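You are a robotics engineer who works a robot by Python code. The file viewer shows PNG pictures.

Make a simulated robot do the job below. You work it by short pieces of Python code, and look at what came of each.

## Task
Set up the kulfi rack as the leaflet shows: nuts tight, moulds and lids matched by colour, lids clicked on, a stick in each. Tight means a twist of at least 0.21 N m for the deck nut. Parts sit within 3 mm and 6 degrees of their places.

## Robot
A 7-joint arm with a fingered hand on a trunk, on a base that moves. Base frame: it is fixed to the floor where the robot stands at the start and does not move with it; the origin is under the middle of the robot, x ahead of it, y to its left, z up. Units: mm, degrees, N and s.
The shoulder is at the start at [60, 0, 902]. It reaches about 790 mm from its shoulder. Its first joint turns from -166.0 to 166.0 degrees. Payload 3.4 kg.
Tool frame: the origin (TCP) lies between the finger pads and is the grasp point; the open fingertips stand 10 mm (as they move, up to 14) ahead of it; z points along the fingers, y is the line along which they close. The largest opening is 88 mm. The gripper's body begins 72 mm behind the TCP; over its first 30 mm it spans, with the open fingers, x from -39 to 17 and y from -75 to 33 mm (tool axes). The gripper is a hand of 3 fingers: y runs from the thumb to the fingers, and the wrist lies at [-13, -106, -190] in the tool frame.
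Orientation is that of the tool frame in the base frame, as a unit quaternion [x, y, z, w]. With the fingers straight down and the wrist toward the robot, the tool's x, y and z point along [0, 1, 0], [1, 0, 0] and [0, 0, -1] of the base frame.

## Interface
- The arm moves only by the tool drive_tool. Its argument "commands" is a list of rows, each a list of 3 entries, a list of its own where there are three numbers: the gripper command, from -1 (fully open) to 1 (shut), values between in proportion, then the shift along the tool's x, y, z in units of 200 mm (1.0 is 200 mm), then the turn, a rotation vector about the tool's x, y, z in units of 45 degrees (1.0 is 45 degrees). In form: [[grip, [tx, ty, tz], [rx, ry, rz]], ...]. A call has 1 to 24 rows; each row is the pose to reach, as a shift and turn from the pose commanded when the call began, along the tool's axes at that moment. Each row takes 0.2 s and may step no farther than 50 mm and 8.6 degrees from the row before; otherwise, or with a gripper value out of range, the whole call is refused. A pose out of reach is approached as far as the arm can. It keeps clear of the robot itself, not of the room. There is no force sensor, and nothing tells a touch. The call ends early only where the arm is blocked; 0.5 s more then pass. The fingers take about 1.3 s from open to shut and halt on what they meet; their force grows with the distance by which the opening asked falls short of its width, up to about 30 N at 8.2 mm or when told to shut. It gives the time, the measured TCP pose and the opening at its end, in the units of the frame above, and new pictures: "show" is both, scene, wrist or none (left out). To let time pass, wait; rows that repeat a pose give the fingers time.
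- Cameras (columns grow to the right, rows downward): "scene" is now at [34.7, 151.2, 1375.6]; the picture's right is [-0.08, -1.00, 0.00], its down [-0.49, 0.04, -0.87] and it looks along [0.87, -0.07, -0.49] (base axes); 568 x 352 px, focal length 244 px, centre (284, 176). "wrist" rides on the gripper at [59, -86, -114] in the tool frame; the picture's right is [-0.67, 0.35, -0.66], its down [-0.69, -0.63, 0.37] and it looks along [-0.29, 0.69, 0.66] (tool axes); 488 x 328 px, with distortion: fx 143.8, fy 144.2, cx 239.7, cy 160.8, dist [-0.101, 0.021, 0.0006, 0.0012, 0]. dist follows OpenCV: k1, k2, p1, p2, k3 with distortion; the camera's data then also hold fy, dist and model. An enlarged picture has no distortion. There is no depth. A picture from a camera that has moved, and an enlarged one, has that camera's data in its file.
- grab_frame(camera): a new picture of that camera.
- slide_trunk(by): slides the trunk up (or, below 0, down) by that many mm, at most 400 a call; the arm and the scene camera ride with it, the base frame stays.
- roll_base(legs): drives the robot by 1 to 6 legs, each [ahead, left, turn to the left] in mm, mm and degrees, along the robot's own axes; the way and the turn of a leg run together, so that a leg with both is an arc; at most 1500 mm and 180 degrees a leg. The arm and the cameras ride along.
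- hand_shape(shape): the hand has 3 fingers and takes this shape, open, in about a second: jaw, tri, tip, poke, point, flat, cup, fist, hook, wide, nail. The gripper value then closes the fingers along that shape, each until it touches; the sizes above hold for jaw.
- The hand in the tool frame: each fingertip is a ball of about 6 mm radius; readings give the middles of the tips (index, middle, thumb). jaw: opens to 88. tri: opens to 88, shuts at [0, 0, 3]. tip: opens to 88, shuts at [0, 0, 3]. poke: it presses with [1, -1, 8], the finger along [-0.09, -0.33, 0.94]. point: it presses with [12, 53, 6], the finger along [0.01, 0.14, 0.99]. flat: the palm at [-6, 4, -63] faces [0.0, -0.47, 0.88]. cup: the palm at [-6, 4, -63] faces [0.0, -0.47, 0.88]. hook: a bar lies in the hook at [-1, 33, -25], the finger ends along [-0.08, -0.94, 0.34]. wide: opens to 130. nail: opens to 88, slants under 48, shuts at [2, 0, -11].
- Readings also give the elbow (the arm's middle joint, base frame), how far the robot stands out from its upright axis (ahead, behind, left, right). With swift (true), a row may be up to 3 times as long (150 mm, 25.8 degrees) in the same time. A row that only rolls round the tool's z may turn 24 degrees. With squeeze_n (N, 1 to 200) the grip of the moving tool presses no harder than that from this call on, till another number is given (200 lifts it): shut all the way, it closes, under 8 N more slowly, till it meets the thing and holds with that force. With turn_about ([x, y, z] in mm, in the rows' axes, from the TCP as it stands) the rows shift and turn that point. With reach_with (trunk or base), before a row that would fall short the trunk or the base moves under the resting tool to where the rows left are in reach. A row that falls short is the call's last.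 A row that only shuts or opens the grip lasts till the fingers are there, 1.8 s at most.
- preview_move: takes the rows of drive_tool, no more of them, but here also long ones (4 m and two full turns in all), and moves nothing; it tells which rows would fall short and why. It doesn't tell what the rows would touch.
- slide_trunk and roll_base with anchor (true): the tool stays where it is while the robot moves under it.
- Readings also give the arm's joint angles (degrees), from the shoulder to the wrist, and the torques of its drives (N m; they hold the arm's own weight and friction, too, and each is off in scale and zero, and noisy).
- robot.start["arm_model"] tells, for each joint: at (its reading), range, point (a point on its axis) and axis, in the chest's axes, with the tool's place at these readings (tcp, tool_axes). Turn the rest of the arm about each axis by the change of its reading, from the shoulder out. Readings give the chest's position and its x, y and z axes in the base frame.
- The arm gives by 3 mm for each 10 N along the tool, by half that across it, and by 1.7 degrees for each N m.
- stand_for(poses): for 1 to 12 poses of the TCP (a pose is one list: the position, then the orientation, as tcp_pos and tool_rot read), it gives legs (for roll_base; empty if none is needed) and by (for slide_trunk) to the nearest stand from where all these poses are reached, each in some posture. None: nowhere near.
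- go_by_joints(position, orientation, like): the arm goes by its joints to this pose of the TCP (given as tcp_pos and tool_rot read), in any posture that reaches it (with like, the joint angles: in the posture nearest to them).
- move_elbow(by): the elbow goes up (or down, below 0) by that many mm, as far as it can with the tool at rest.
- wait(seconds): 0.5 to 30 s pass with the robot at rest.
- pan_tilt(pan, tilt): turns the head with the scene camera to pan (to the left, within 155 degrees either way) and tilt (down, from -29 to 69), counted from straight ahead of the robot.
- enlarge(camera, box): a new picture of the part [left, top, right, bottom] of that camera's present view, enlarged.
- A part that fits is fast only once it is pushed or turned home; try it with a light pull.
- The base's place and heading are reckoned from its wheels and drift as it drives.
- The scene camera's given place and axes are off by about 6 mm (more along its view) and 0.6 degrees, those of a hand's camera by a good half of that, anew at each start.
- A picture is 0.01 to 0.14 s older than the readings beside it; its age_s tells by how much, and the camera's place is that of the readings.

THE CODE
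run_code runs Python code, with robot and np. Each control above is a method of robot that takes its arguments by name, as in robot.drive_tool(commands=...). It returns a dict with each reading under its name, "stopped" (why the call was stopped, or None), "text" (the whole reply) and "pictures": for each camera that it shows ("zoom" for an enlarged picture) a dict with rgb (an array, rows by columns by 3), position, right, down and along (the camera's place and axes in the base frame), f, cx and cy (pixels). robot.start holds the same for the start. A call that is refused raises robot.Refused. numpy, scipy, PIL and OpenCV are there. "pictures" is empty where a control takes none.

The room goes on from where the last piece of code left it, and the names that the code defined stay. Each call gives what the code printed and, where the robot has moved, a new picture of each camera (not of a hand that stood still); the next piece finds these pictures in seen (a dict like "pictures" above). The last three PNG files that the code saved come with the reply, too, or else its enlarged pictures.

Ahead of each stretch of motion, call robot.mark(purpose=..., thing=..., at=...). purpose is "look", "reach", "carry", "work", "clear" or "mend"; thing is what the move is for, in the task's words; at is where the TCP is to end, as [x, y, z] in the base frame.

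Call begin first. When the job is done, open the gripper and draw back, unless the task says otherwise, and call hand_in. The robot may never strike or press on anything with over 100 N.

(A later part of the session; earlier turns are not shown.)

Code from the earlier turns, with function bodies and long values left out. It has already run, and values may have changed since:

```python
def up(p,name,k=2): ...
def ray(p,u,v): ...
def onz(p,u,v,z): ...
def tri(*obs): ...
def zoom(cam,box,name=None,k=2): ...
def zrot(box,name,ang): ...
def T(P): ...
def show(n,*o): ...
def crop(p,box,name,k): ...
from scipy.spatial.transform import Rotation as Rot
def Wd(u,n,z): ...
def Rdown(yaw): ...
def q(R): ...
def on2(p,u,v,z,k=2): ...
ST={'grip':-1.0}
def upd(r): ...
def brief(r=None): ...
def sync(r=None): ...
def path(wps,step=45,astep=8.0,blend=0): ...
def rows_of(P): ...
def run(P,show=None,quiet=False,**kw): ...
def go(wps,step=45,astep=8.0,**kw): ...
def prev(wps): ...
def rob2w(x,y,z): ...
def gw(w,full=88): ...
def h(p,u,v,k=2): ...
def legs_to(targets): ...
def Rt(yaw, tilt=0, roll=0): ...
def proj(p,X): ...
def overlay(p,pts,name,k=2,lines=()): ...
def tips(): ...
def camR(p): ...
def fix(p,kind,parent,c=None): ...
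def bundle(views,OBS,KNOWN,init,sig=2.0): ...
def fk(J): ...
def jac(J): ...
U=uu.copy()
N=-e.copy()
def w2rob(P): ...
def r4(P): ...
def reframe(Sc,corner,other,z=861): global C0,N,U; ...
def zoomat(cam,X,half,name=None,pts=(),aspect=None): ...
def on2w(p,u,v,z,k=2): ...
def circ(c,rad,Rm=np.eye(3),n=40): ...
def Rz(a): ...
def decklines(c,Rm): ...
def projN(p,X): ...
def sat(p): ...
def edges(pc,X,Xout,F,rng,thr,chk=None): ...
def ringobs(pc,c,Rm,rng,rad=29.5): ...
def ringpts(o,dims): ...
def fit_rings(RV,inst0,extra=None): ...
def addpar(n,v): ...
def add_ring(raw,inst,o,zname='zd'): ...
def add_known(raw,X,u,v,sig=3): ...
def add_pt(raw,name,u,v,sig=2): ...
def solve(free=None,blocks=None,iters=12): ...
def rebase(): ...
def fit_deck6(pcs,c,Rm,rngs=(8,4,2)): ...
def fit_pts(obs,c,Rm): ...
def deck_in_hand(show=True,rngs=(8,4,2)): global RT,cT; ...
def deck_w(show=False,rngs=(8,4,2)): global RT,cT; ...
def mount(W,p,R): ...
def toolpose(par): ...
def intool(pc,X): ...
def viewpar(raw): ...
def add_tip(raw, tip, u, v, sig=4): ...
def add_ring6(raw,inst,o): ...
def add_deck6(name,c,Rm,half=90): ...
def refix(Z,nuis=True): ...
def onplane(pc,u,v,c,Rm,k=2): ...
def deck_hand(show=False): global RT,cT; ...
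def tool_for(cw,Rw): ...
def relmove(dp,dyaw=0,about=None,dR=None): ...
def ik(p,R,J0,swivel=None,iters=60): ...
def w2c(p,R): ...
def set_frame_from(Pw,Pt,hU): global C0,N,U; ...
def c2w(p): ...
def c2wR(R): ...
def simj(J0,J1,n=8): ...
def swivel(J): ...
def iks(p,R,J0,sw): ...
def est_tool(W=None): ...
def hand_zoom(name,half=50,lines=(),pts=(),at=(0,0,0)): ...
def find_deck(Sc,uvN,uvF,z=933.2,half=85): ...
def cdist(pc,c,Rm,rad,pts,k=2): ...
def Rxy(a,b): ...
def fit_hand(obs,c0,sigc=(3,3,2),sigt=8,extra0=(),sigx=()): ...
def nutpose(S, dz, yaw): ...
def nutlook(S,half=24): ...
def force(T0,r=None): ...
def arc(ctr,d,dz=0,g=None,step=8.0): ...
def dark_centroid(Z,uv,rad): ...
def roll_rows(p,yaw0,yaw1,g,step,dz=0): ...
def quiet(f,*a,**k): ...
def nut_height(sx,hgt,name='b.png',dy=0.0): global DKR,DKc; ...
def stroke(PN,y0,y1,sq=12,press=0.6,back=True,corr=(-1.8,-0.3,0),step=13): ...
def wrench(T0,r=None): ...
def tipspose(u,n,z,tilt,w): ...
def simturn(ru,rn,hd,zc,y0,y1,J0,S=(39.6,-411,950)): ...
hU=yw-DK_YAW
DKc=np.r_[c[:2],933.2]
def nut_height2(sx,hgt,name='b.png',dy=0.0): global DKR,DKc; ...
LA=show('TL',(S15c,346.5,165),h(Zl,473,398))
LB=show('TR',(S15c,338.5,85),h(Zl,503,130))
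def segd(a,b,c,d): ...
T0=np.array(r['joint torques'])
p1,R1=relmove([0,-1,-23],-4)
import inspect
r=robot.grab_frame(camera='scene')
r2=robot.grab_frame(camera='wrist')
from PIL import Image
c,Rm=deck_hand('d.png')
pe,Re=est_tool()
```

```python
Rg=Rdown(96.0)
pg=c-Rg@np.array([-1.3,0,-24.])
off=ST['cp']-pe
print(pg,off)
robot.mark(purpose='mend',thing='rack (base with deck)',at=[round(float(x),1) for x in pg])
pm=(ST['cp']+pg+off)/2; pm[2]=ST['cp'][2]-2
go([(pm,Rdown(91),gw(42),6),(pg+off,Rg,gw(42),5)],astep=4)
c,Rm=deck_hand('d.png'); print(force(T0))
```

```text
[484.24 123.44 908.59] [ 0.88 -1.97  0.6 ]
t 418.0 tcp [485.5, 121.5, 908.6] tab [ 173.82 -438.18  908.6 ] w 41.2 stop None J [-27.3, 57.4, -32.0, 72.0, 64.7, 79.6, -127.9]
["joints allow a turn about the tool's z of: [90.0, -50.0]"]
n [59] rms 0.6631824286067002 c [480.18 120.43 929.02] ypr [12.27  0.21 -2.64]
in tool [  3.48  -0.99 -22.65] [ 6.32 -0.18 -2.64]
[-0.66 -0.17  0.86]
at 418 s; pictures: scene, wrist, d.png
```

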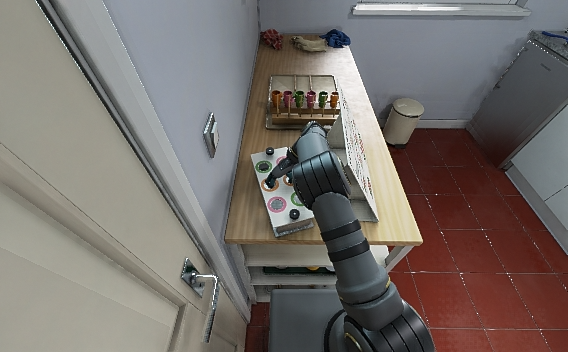

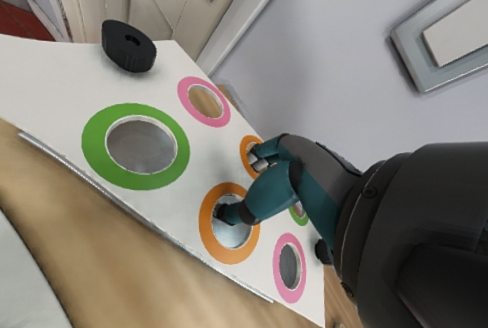

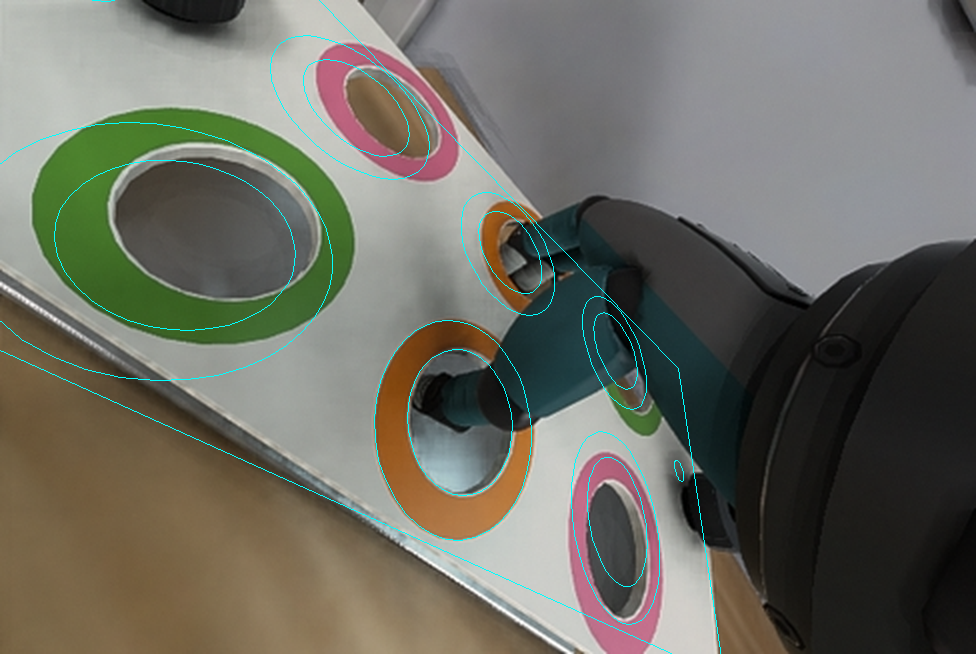

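```python
pe,Re=est_tool()
cw=np.array([485.53,123.57,932.59]);Rw=Rz(6.0)
cT=Re.T@(cw-pe);RT=Re.T@Rw
c,Rm=deck_hand()
robot.mark(purpose='reach',thing='rack (base with deck)',at=[round(float(x),1) for x in pe])
go([(None,None,1.0)],squeeze_n=200)
print(ST['r']['fingertips'])
c,Rm=deck_hand('d.png'); print(force(T0))
```

```text
n [210] rms 0.18161305747391762 c [484.55 121.44 930.71] ypr [ 6.03 -0.03 -0.03]
in tool [ -0.96  -0.44 -24.37] [ 0.08 -0.42  0.  ]
t 419.6 tcp [485.5, 122.0, 908.6] tab [ 173.71 -438.67  908.6 ] w 12.1 stop None J [-27.4, 57.4, -32.0, 72.1, 64.8, 79.5, -127.9]
["joints allow a turn about the tool's z of: [90.0, -50.0]"]
[[4.5, 13.0, 3.9], [-9.4, 4.7, 3.1], [-0.2, -19.0, 3.6]]
n [211] rms 0.2049510527388158 c [484.56 121.41 930.78] ypr [ 6.02 -0.05  0.01]
in tool [ -0.89  -0.89 -24.44] [ 0.12 -0.4   0.07]
[-0.44 -1.1   1.52]
at 420 s; pictures: scene, wrist, d.png
```

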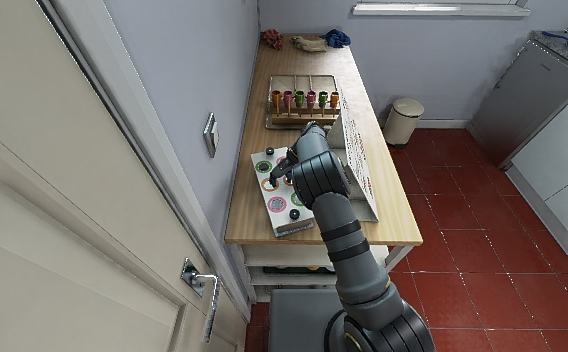

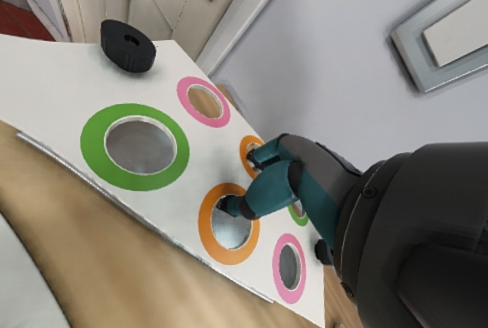

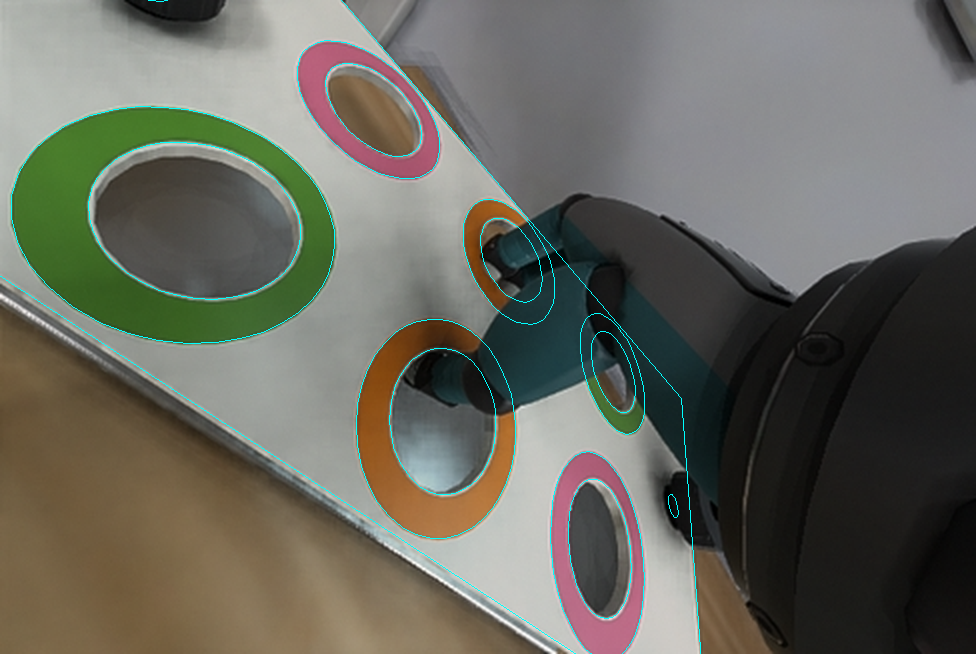

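```python
T1=np.array(ST['r']['joint torques'])
p1,R1=relmove([0,0,26])
robot.mark(purpose='carry',thing='rack (base with deck)',at=[round(float(x),1) for x in p1])
go([(p1,R1,1.0,5)])
print(ST['r']['fingertips'],force(T0),force(T1))
c,Rm=deck_hand('d.png')
```

```text
t 422.0 tcp [483.5, 122.6, 933.4] tab [ 171.63 -438.85  933.4 ] w 12.4 stop None J [-28.8, 54.5, -34.4, 72.8, 64.3, 82.0, -126.4]
["joints allow a turn about the tool's z of: [100.0, -50.0]"]
[[5.7, 8.4, 0.6], [-8.3, 0.6, 0.2], [-0.3, -10.4, -0.2]] [-0.53 -0.67 26.34] [-0.09  0.41 24.86]
n [220] rms 0.19867158300406562 c [485.71 122.67 959.55] ypr [ 8.63  1.92 -1.15]
in tool [ -1.06   1.09 -26.63] [ 2.63  1.45 -1.11]
at 422 s; pictures: scene, wrist, d.png
```

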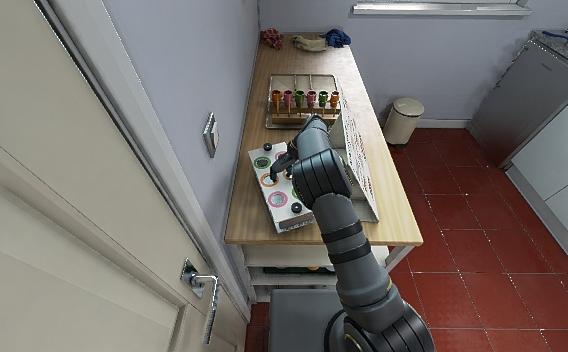

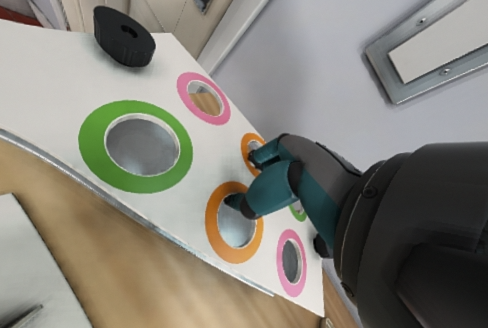

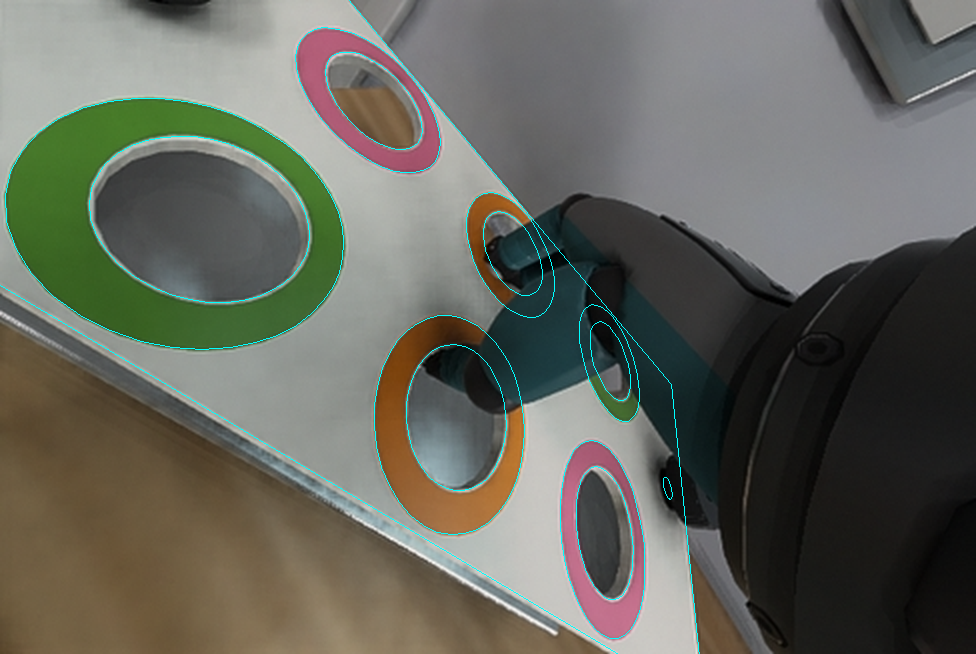

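```python
par=robot.grab_frame(camera='scene')['pictures']['scene'];Sc=fix(par,'scene',par)
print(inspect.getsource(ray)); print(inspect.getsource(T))
def onplane_n(Sc,u,v,n):
    d=ray(Sc,u,v); o=np.array(Sc['position'],float)
    t=(n-T(o)[1])/(d@N); return T(o+t*d)
for nm,(u,v),n in [('rose',(378/2,548/2),-605),('handle bend',(432/2,553/2),-550),('handle end',(412/2,685/2),-550),('switch',(424/2,270/2),-600)]:
    print(nm,onplane_n(Sc,u,v,n))
print('rack corners');
for sx in(-1,1):
    for sy in(-1,1): print(T(c+Rm@np.array([153.5*sx,69.5*sy,0])))
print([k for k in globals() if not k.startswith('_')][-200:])
import os;print(sorted(os.listdir('.')))
```

```text
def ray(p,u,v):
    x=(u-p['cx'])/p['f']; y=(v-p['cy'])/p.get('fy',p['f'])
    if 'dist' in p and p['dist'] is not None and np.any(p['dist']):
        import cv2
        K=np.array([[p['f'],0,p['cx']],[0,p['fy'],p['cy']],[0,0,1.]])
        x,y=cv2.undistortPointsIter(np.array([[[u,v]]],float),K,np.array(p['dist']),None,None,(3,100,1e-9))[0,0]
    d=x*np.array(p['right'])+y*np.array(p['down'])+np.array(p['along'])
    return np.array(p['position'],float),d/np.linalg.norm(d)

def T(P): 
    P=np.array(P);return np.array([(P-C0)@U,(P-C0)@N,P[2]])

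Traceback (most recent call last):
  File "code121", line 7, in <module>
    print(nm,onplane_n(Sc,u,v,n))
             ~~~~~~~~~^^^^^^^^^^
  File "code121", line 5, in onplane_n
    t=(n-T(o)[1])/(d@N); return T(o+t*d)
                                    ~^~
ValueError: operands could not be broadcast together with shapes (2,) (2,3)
at 422 s; pictures: none, as the robot has not moved
```

```python
def onplane_n(Sc,u,v,n):
    o,d=ray(Sc,u,v)
    t=(n-T(o)[1])/(d@N); return T(o+t*d)
for nm,(u,v),n in [('rose',(378/2,548/2),-605),('rose',(378/2,548/2),-630),('handle bend',(432/2,553/2),-550),('handle bend',(432/2,553/2),-575),('handle end',(412/2,685/2),-550),('handle end',(412/2,685/2),-575),('switch',(424/2,270/2),-600)]:
    print(nm,onplane_n(Sc,u,v,n))
print('rack corners');
for sx in(-1,1):
    for sy in(-1,1): print(T(c+Rm@np.array([153.5*sx,69.5*sy,0])))
import os;print(sorted(os.listdir('.')))
print(T(np.array(Sc['position'])))
```

```text
rose [-176.22 -605.   1092.  ]
rose [-154.99 -630.   1025.52]
handle bend [-184.26 -550.   1105.01]
handle bend [-155.12 -575.   1011.25]
handle end [-282.66 -550.   1093.11]
handle end [-273.65 -575.    996.93]
switch [ 116.09 -600.   1180.85]
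rack corners
[  54.32 -320.72  966.09]
[   5.72 -450.92  963.29]
[ 341.85 -427.82  955.82]
[ 293.25 -558.02  953.02]
['.link', '.mark', '.new', '.shown', 'a.png', 'b.png', 'c.png', 'd.png', 'now.json', 'pics', 'printed.txt', 's.png', 'w.png']
[-326.66 -427.84 1563.14]
at 422 s; pictures: none, as the robot has not moved
```

```python
p1,R1=relmove(np.array([0,0,35])-8*N,-8)
robot.mark(purpose='carry',thing='rack (base with deck)',at=[round(float(x),1) for x in p1])
go([(p1,R1,1.0,9)],astep=2)
print(ST['r']['fingertips'],force(T0))
c,Rm=deck_hand()
for sx in(-1,1):
    for sy in(-1,1): print(T(c+Rm@np.array([153.5*sx,69.5*sy,0])))
print('wrist',T(ST['p']+ST['R']@np.array([-13,-106,-190.])),'elbow',T(np.array(ST['r']['elbow'])))
```

```text
t 423.6 tcp [487.7, 128.7, 971.1] tab [ 174.5  -445.68  971.1 ] w 12.4 stop None J [-31.5, 47.8, -35.8, 77.5, 64.7, 78.9, -119.0]
["joints allow a turn about the tool's z of: [220.0, -50.0]"]
[[5.7, 8.4, 0.6], [-8.3, 0.6, 0.2], [-0.3, -10.4, -0.2]] [-0.48 -0.2  25.64]
n [221] rms 0.18997769314864524 c [487.67 131.67 995.  ] ypr [ 0.53  3.46 -1.12]
in tool [ -1.27   1.12 -26.5 ] [ 2.52  3.21 -1.04]
[  39.09 -348.   1005.63]
[   9.26 -483.73 1002.91]
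[ 338.46 -413.43  987.09]
[ 308.63 -549.17  984.36]
wrist [ 205.95 -343.97 1161.29] elbow [ -91.36 -361.74 1273.1 ]
at 424 s; pictures: scene, wrist, 675_zoom.png
```

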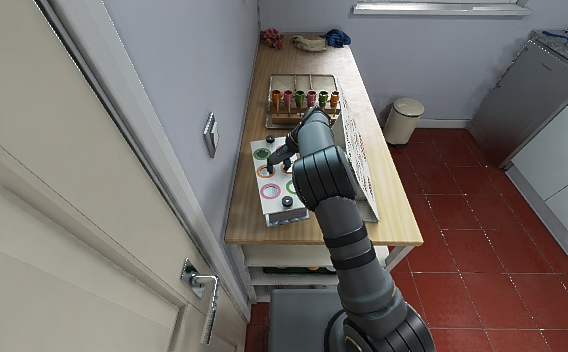

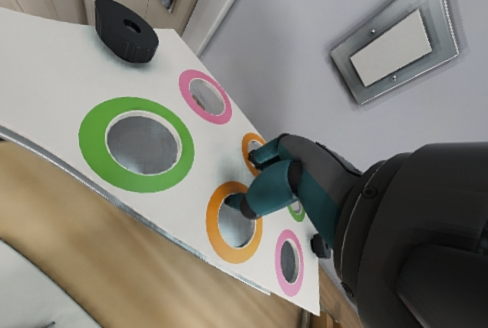

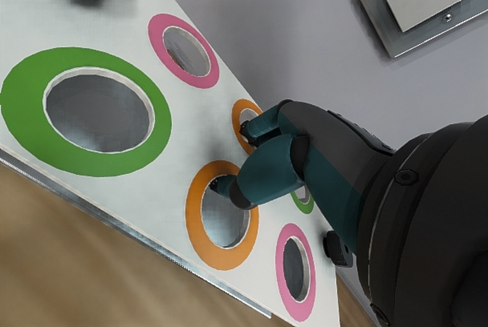

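```python
fs=sorted(os.listdir('pics'));print(len(fs));sc=[f for f in fs if 'scene' in f and f.endswith('png')];print(len(sc),sc[:60])
print([f for f in fs if not f.endswith('png')][:10])
```

```text
1188
206 ['000_scene.png', '001_scene.png', '004_scene.png', '005_scene.png', '006_scene.png', '007_scene.png', '008_scene.png', '009_scene.png', '010_scene.png', '020_scene.png', '032_scene.png', '034_scene.png', '035_scene.png', '040_scene.png', '043_scene.png', '044_scene.png', '045_scene.png', '051_scene.png', '056_scene.png', '060_scene.png', '063_scene.png', '064_scene.png', '067_scene.png', '071_scene.png', '074_scene.png', '075_scene.png', '076_scene.png', '077_scene.png', '081_scene.png', '082_scene.png', '084_scene.png', '086_scene.png', '090_scene.png', '092_scene.png', '095_scene.png', '103_scene.png', '104_scene.png', '109_scene.png', '111_scene.png', '115_scene.png', '117_scene.png', '121_scene.png', '124_scene.png', '128_scene.png', '132_scene.png', '134_scene.png', '138_scene.png', '146_scene.png', '150_scene.png', '154_scene.png', '155_scene.png', '157_scene.png', '159_scene.png', '161_scene.png', '173_scene.png', '175_scene.png', '178_scene.png', '186_scene.png', '188_scene.png', '190_scene.png']
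['000_scene.json', '000_wrist.json', '001_scene.json', '001_wrist.json', '002_zoom.json', '003_zoom.json', '004_scene.json', '005_scene.json', '005_wrist.json', '006_scene.json']
at 424 s; pictures: none, as the robot has not moved
```

```python
names=['000_scene.png','004_scene.png','005_scene.png','006_scene.png','007_scene.png','008_scene.png','009_scene.png','010_scene.png','020_scene.png','032_scene.png','034_scene.png','035_scene.png']
im=Image.new('RGB',(568*3,352*4))
for i,nm in enumerate(names): im.paste(Image.open('pics/'+nm).convert('RGB'),(568*(i%3),352*(i//3)))
im.save('a.png')
```

```text
at 424 s; pictures: a.png
```

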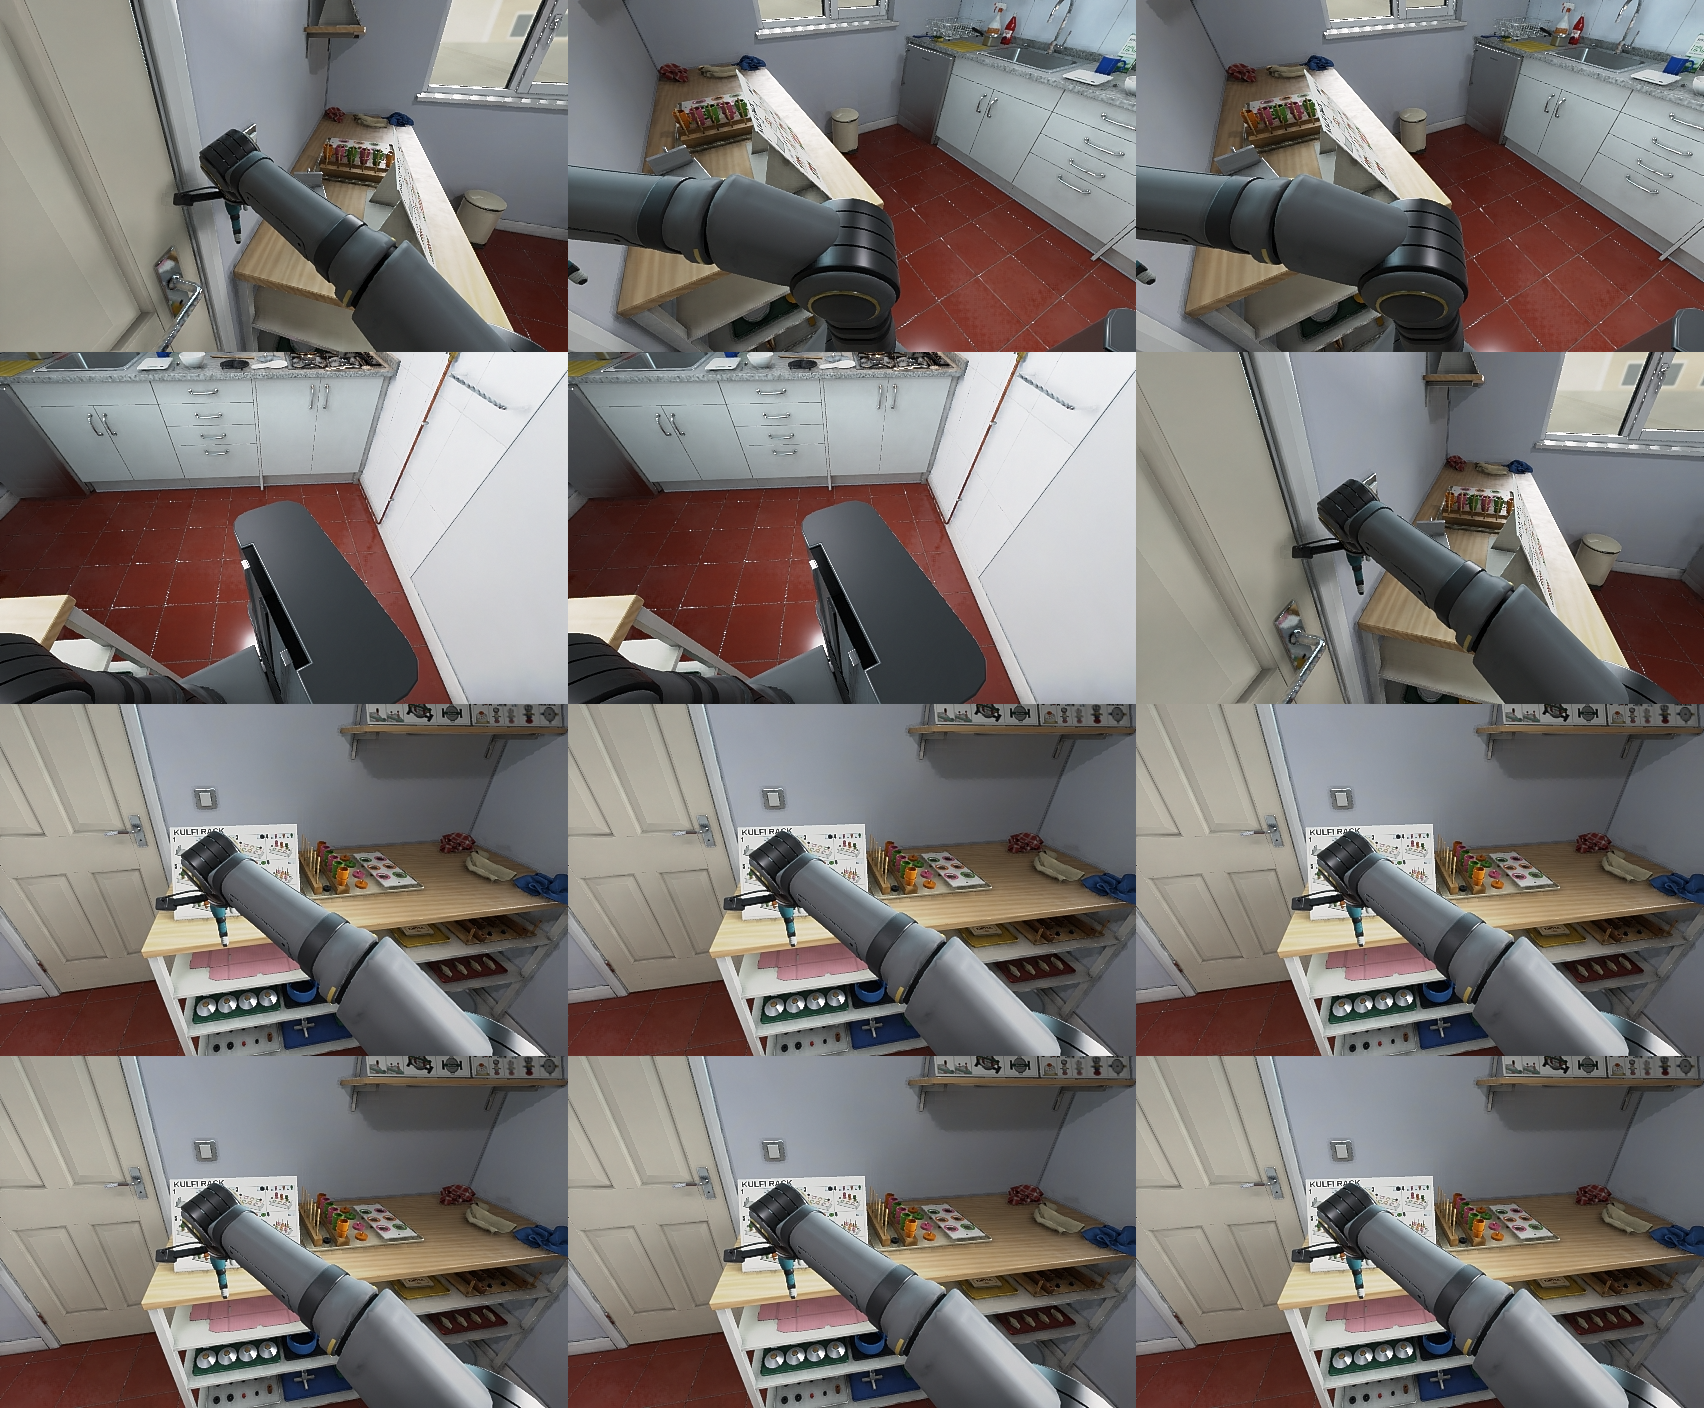

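```python
import json
def loadpic(nm):
    j=json.load(open('pics/'+nm+'.json'));return j
j=loadpic('006_scene');print(j)
j4=loadpic('004_scene');print(j4)
```

```text
{'position': [-95.8, 84.1, 1346.3], 'right': [-0.9058, 0.4236, -0.0009], 'down': [0.3151, 0.6724, -0.6698], 'along': [-0.2832, -0.607, -0.7425], 'f': 243.8, 'cx': 284.0, 'cy': 176.0, 'age_s': 0.043}
{'position': [-3.2, 90.6, 1358.3], 'right': [-0.7655, -0.6435, 0.0001], 'down': [-0.4136, 0.4919, -0.7661], 'along': [0.4929, -0.5865, -0.6427], 'f': 243.8, 'cx': 284.0, 'cy': 176.0, 'age_s': 0.053}
at 424 s; pictures: none, as the robot has not moved
```

```python
cor=onz(j,75,244,864); cor4=onz(j4,884-568,204,864); far4=onz(j4,1335-1136,68,864)
print(cor,cor4,far4)
U0=(far4-cor4);U0[2]=0;U0/=np.linalg.norm(U0);N0=np.array([U0[1],-U0[0],0]);print(np.degrees(np.arctan2(U0[1],U0[0])))
def T0f(P): return np.array([(P-cor)@U0,(P-cor)@N0])
for px in [(358,131),(380,175),(410,235),(440,290),(466,348),(90,138),(262,137)]:
    print(px,T0f(onz(j,*px,0)))
```

```text
[ 206.08 -322.39  864.  ] [ 230.14 -325.09  864.  ] [1533.34 -854.53  864.  ]
-22.110309461501707
(358, 131) [-1181.09  1455.27]
(380, 175) [-1209.94   922.53]
(410, 235) [-1236.85   425.57]
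(440, 290) [-1267.19   105.7 ]
(466, 348) [-1265.44  -144.1 ]
(90, 138) [1161.38 1480.73]
(262, 137) [-326.72 1415.96]
at 424 s; pictures: none, as the robot has not moved
```

```python
a=np.radians(ST['r']['robot x, y, heading'][2]);fw=np.array([np.cos(a),np.sin(a),0]);lf=np.array([-np.sin(a),np.cos(a),0])
robot.mark(purpose='carry',thing='rack (base with deck)',at=[round(float(x),1) for x in ST['p']-400*fw-130*lf])
r=robot.roll_base(legs=[[-210,0,0],[-190,-130,0]]);sync(r);brief()
print(r['robot x, y, heading'],r['fingertips'],force(T0))
c,Rm=deck_hand()
for sx in(-1,1):
    for sy in(-1,1): print(T(c+Rm@np.array([153.5*sx,69.5*sy,0])))
```

```text
t 440.8 tcp [74.8, 85.5, 968.5] tab [-220.84 -318.96  968.5 ] w 12.5 stop None J [-31.4, 48.0, -35.7, 77.4, 64.9, 79.0, -119.1]
[-460.0, 11.3, -10.7] [[4.2, 6.4, 0.4], [-8.3, 0.6, 0.2], [0.9, -8.2, -0.9]] [-0.73 -1.11 26.35]
n [191] rms 0.20079044517612796 c [ 73.84  87.95 995.5 ] ypr [1.5  2.86 0.41]
in tool [ -1.55   1.58 -27.81] [3.02 2.58 0.2 ]
[-355.51 -218.25 1002.66]
[-387.44 -353.53 1003.66]
[ -57.12 -288.8   987.35]
[ -89.05 -424.08  988.34]
at 443 s; pictures: scene, wrist, 680_zoom.png
```

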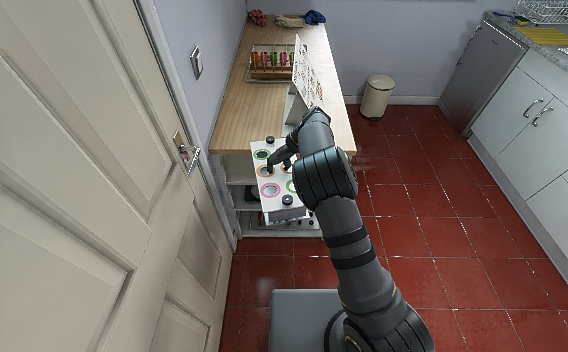

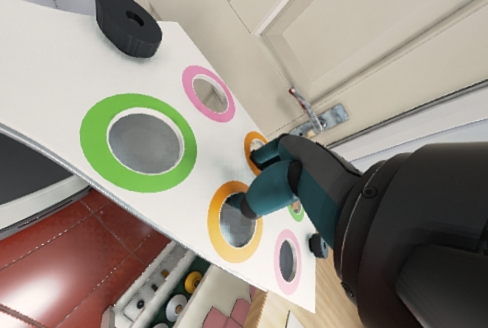

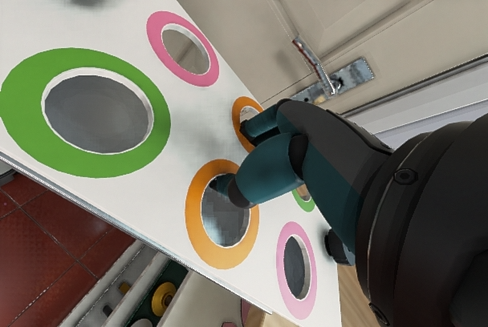

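```python
hd=ST['r']['robot x, y, heading'][2]
pA=rob2w(350,-180,972) if len(inspect.signature(rob2w).parameters)==3 else rob2w([350,-180,972])
print(pA)
RA=Rdown(hd-3)
prev([(pA,RA,1.0)])
P=path([(pA,RA,1.0)],step=20,astep=5)
J=ST['r']['joint angles']
Rc=np.array(ST['r']['chest axes']).T;pc=np.array(ST['r']['chest position'])
for p,R,g in P[::2]+[P[-1]]:
    J,e=ik(Rc.T@(p-pc),Rc.T@R,J);print(np.round(J),round(e,1))
```

```text
[-149.51 -230.55  972.  ]
every row is in reach
fingertips at the last pose, as now bent (base frame): [[-144.0, -227.0, 971.0], [-152.0, -238.0, 972.0], [-160.0, -228.0, 973.0]]
[ -32.   44.  -37.   84.   66.   76. -120.] 0.0
[ -33.   38.  -40.   96.   67.   71. -120.] 0.0
[ -33.   32.  -43.  106.   69.   65. -119.] 0.0
[ -34.   27.  -47.  114.   70.   61. -119.] 0.0
[ -34.   23.  -51.  121.   71.   56. -117.] 0.0
[ -33.   18.  -55.  127.   71.   51. -116.] 0.0
[ -33.   14.  -59.  131.   71.   46. -114.] 0.0
[ -32.   10.  -63.  135.   71.   41. -112.] 0.0
[ -31.    6.  -68.  137.   70.   36. -109.] 0.0
[ -30.    3.  -71.  139.   69.   32. -105.] 0.0
[ -28.    2.  -74.  139.   69.   28. -102.] 0.0
[ -28.    2.  -74.  139.   69.   28. -102.] 0.0
at 444 s; pictures: scene, wrist
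```

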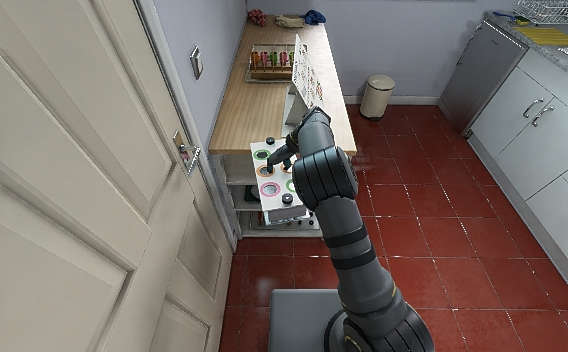

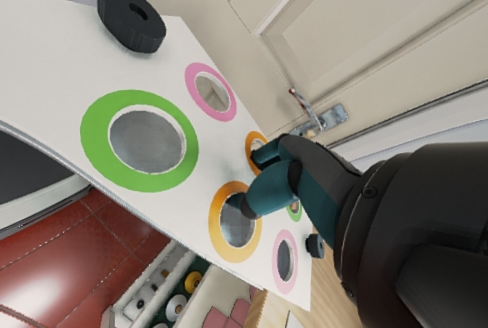

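```python
def eased(p1,R1,g,n):
    p0,R0=ST['cp'].copy(),ST['cR'].copy();rv=Rot.from_matrix(R0.T@R1).as_rotvec();out=[]
    for i in range(1,n+1):
        t=i/n;s=t*t*(3-2*t);out.append((p0+(p1-p0)*s,R0@Rot.from_rotvec(rv*s).as_matrix(),g))
    return out
robot.mark(purpose='carry',thing='rack (base with deck)',at=[round(float(x),1) for x in pA])
run(eased(pA,RA,1.0,24))
print(ST['r']['fingertips'],force(T0),ST['r']['stands out'],ST['r']['elbow'])
c,Rm=deck_hand()
print(c,Rot.from_matrix(Rm).as_euler('ZYX',degrees=True))
print(legs_to([(-480,480,hU+12),(700,440,hU+90)]))
```

```text
t 449.4 tcp [-152.9, -231.5, 972.5] tab [-378.91   37.91  972.5 ] w 12.4 stop None J [-78.0, -1.0, -123.4, 139.6, 66.4, 25.6, -100.4]
["joints allow a turn about the tool's z of: [240.0, -190.0]"]
[[3.8, 6.0, 0.6], [-7.8, 0.1, -0.4], [0.5, -7.9, -1.7]] [-19.84   4.73  54.4 ] [389.0, 270.0, 266.0, 280.0] [-390.9, -30.5, 1379.8]
n [153] rms 0.2066795233693598 c [-150.86 -233.41 1004.29] ypr [-100.08    6.51    0.78]
in tool [ -2.5    1.89 -29.23] [3.84 6.53 0.61]
[-150.86 -233.41 1004.29] [-100.08    6.51    0.78]
[[177.3, -642.3, 10.9], [836.8, -964.6, 78.0]]
at 450 s; pictures: scene, wrist, 687_zoom.png
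```

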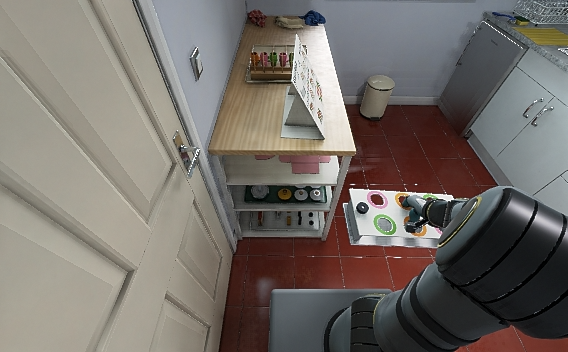

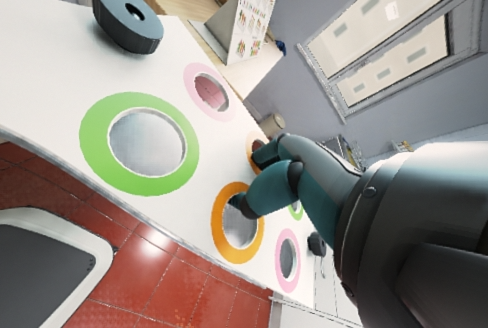

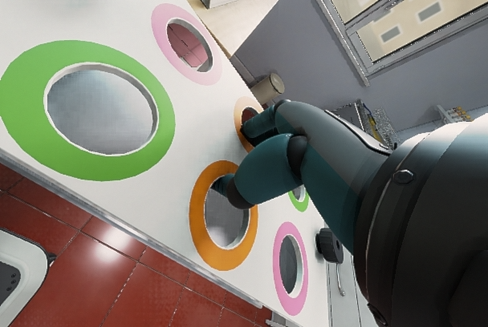

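```python
L=legs_to([(-480,480,hU+12),(700,440,hU+90)])
robot.mark(purpose='carry',thing='rack (base with deck)',at=[round(float(x),1) for x in Wd(880,90,972)])
r=robot.roll_base(legs=L);sync(r);brief()
print(r['robot x, y, heading'],r['fingertips'])
c,Rm=deck_hand()
par=robot.grab_frame(camera='scene')['pictures']['scene'];Sc=fix(par,'scene',par)
Image.fromarray(par['rgb']).resize((1704,1056),Image.LANCZOS).save('s.png')
```

```text
t 531.3 tcp [1039.3, -518.8, 974.8] tab [846.85  75.34 974.8 ] w 11.3 stop None J [-77.7, 0.2, -123.3, 139.7, 66.6, 26.5, -100.0]
['cut short: leg 2']
[793.0, -821.2, 78.2] [[4.9, 3.6, 0.4], [-7.7, -0.3, -0.6], [0.4, -6.2, -2.0]]
n [119] rms 0.21833048674501776 c [1043.49 -518.3  1007.51] ypr [-7.71  8.91  0.83]
in tool [ -4.5    2.62 -31.3 ] [7.35 8.77 0.68]
at 532 s; pictures: scene, wrist, s.png
```

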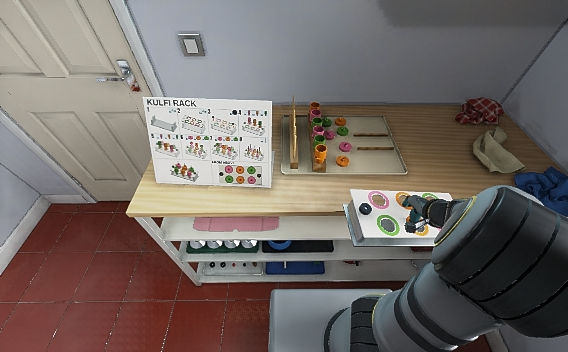

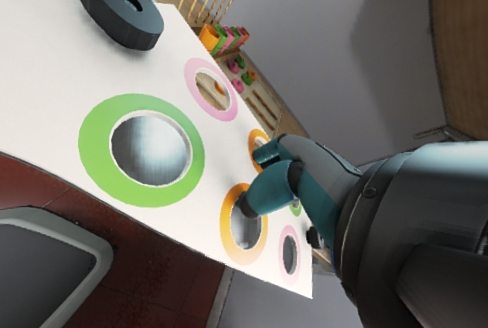

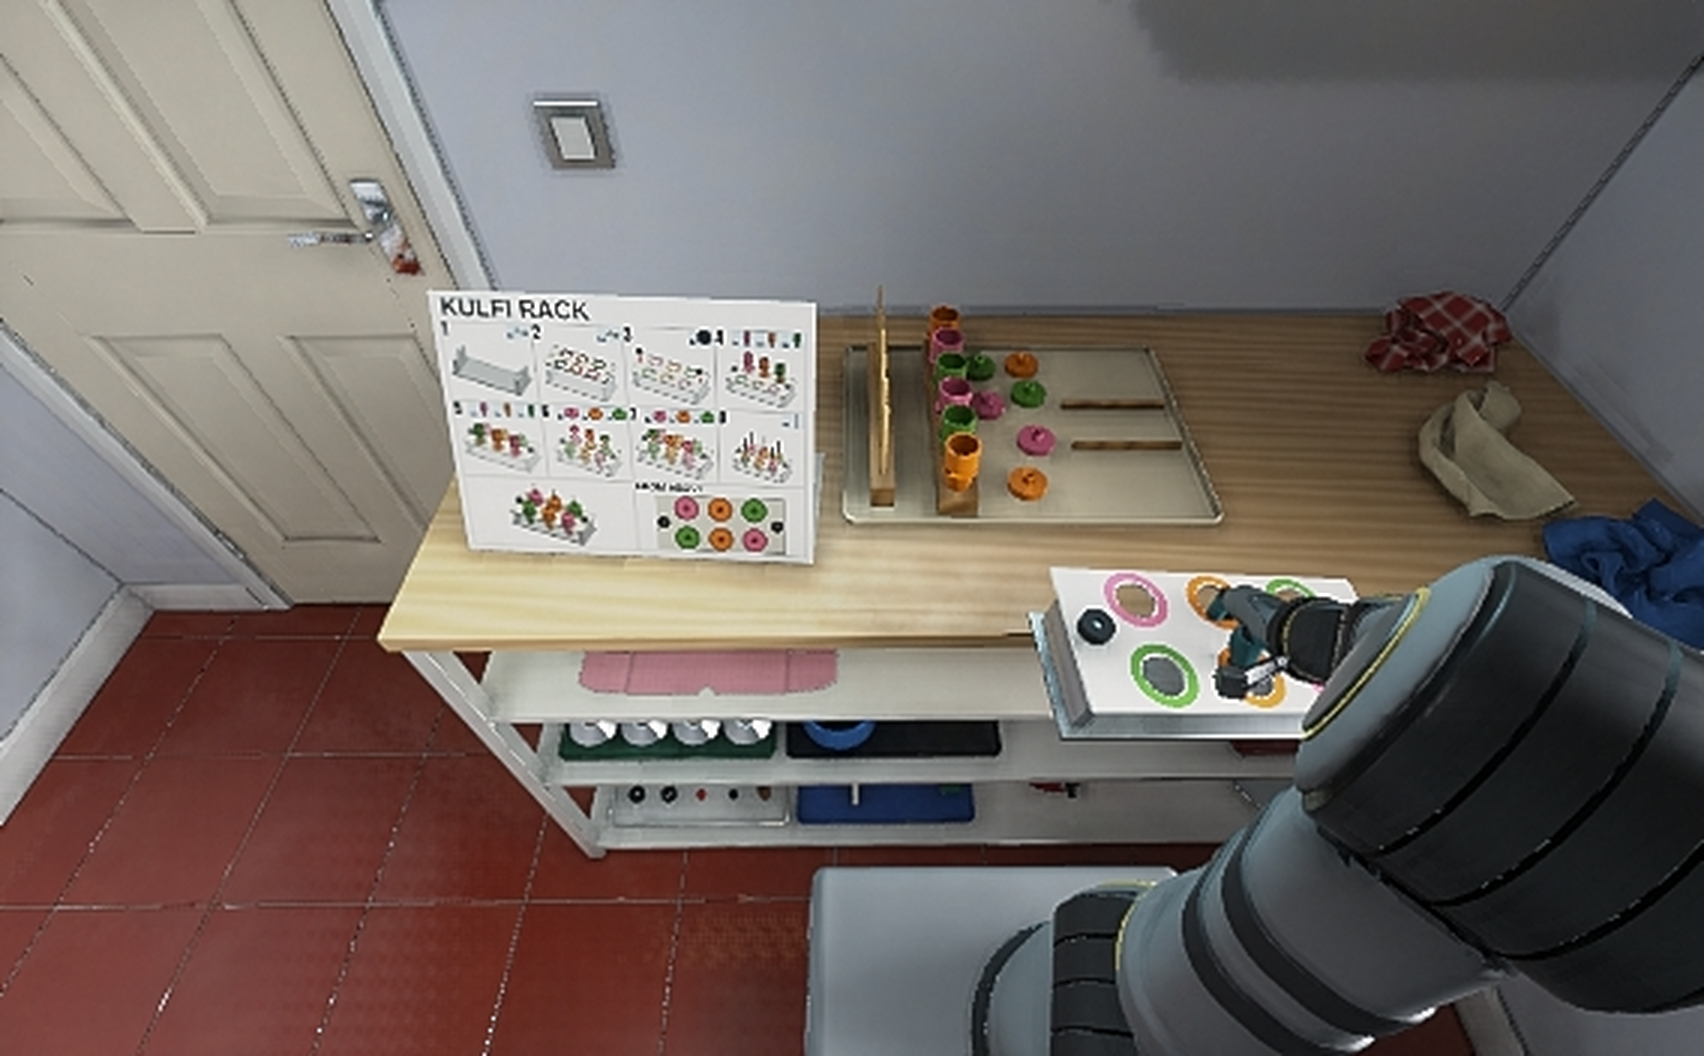

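```python
reframe(Sc,(378/3-0.33,639/3-0.33),(1000/3-.33,632.5/3-.33),864)
hU=np.degrees(np.arctan2(U[1],U[0]))
Z=zoomat('scene',Wd(720,-100,864),110,'a.png',pts=[Wd(u,0,864) for u in range(400,1000,50)]+[Wd(u,-160,866) for u in range(500,1000,50)])
def box(c,Rm,hx,hy,z): 
    return [c+Rm@np.array([sx*hx,sy*hy,z]) for sx,sy in[(-1,-1),(1,-1),(1,1),(-1,1),(-1,-1)]]
Z2=zoomat('scene',c,80);overlay(Z2,[],'b.png',lines=decklines(c,Rm)+[box(c,Rm,155,75,-69),box(c,Rm,155,75,-60)])
```

```text
frame [ 215.42 -255.53    0.  ] -11.142951319680185 robot [676.01 443.38   0.  ] 89.34295131968018
at 532 s; pictures: a.png, b.png
```

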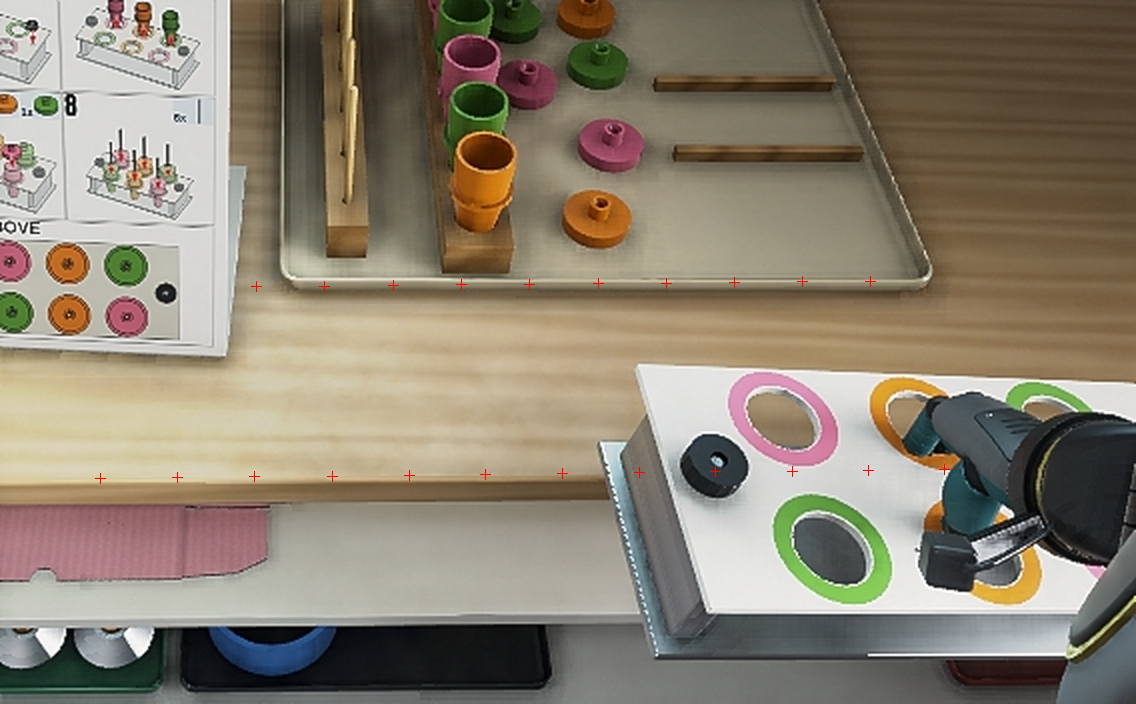

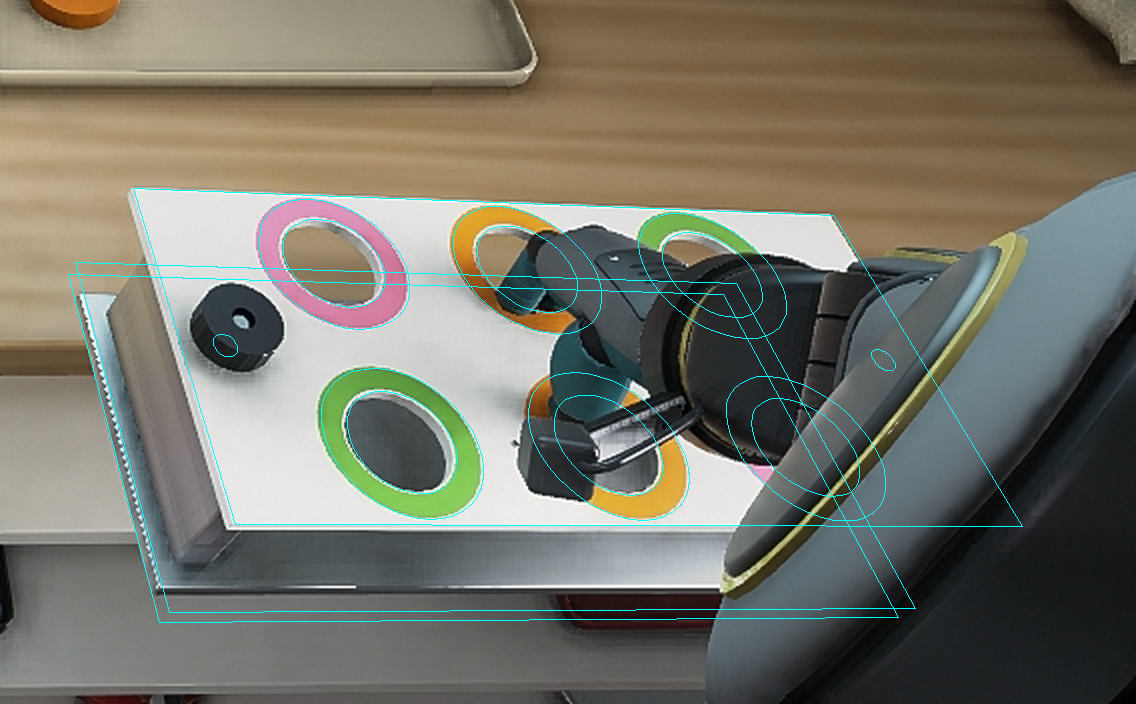

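```python
Z=zoomat('scene',Wd(300,-20,150),100,'a.png',pts=[Wd(u,n,0) for u in (0,50) for n in (0,-50)]+[rob2w(243,y,z) for y in (0,100,200) for z in (250,300)])
```

```text
at 532 s; pictures: a.png
```

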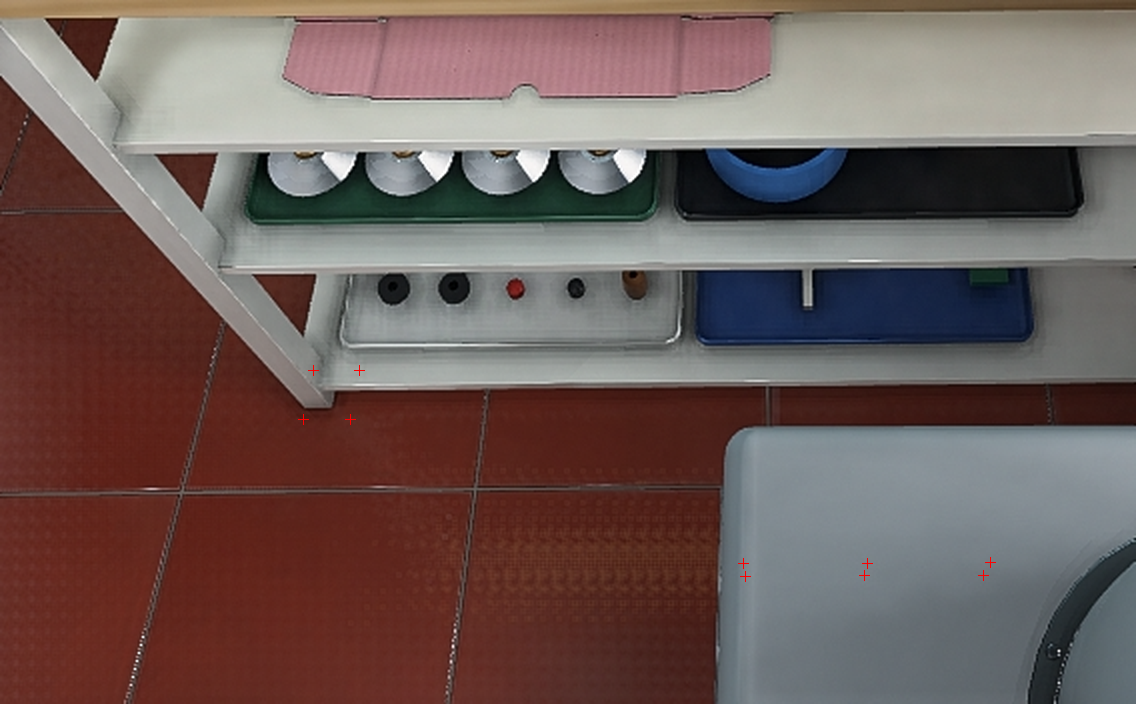

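```python
L=legs_to([(725,266,hU+90)]);print(L)
robot.mark(purpose='carry',thing='rack (base with deck)',at=[round(float(x),1) for x in Wd(905,-80,974)])
r=robot.roll_base(legs=L);sync(r);brief()
print(r['robot x, y, heading'],r['fingertips'])
c,Rm=deck_hand()
print(T(c),Rot.from_matrix(Rm).as_euler('ZYX',degrees=True)[0]-hU)
Z=zoomat('scene',Wd(720,-100,864),130,'a.png',pts=[Wd(u,0,864) for u in range(400,1000,50)]+[Wd(u,-160,866) for u in range(500,1000,50)])
par=robot.grab_frame(camera='scene')['pictures']['scene'];Sc=fix(par,'scene',par)
Zc=zoomat('scene',Wd(0,0,864),30,'b.png',pts=[Wd(0,0,864),Wd(50,0,864),Wd(0,-50,864)])
```

```text
[[177.7, -48.0, 0.7]]
t 540.4 tcp [1113.7, -351.6, 974.7] tab [899.91 -79.34 974.7 ] w 11.2 stop None J [-77.7, 0.7, -123.3, 139.8, 66.9, 26.9, -100.1]
[872.3, -663.7, 79.1] [[4.9, 3.6, 0.4], [-7.7, -0.3, -0.6], [-0.2, -4.4, -1.6]]
n [175] rms 0.21173338238218398 c [1118.73 -351.43 1009.49] ypr [-6.74  8.54  0.13]
in tool [ -5.03   2.71 -31.46] [7.39 8.44 0.  ]
[ 904.81  -80.48 1009.49] 4.403126219170937
at 542 s; pictures: scene, wrist, a.png, b.png
```

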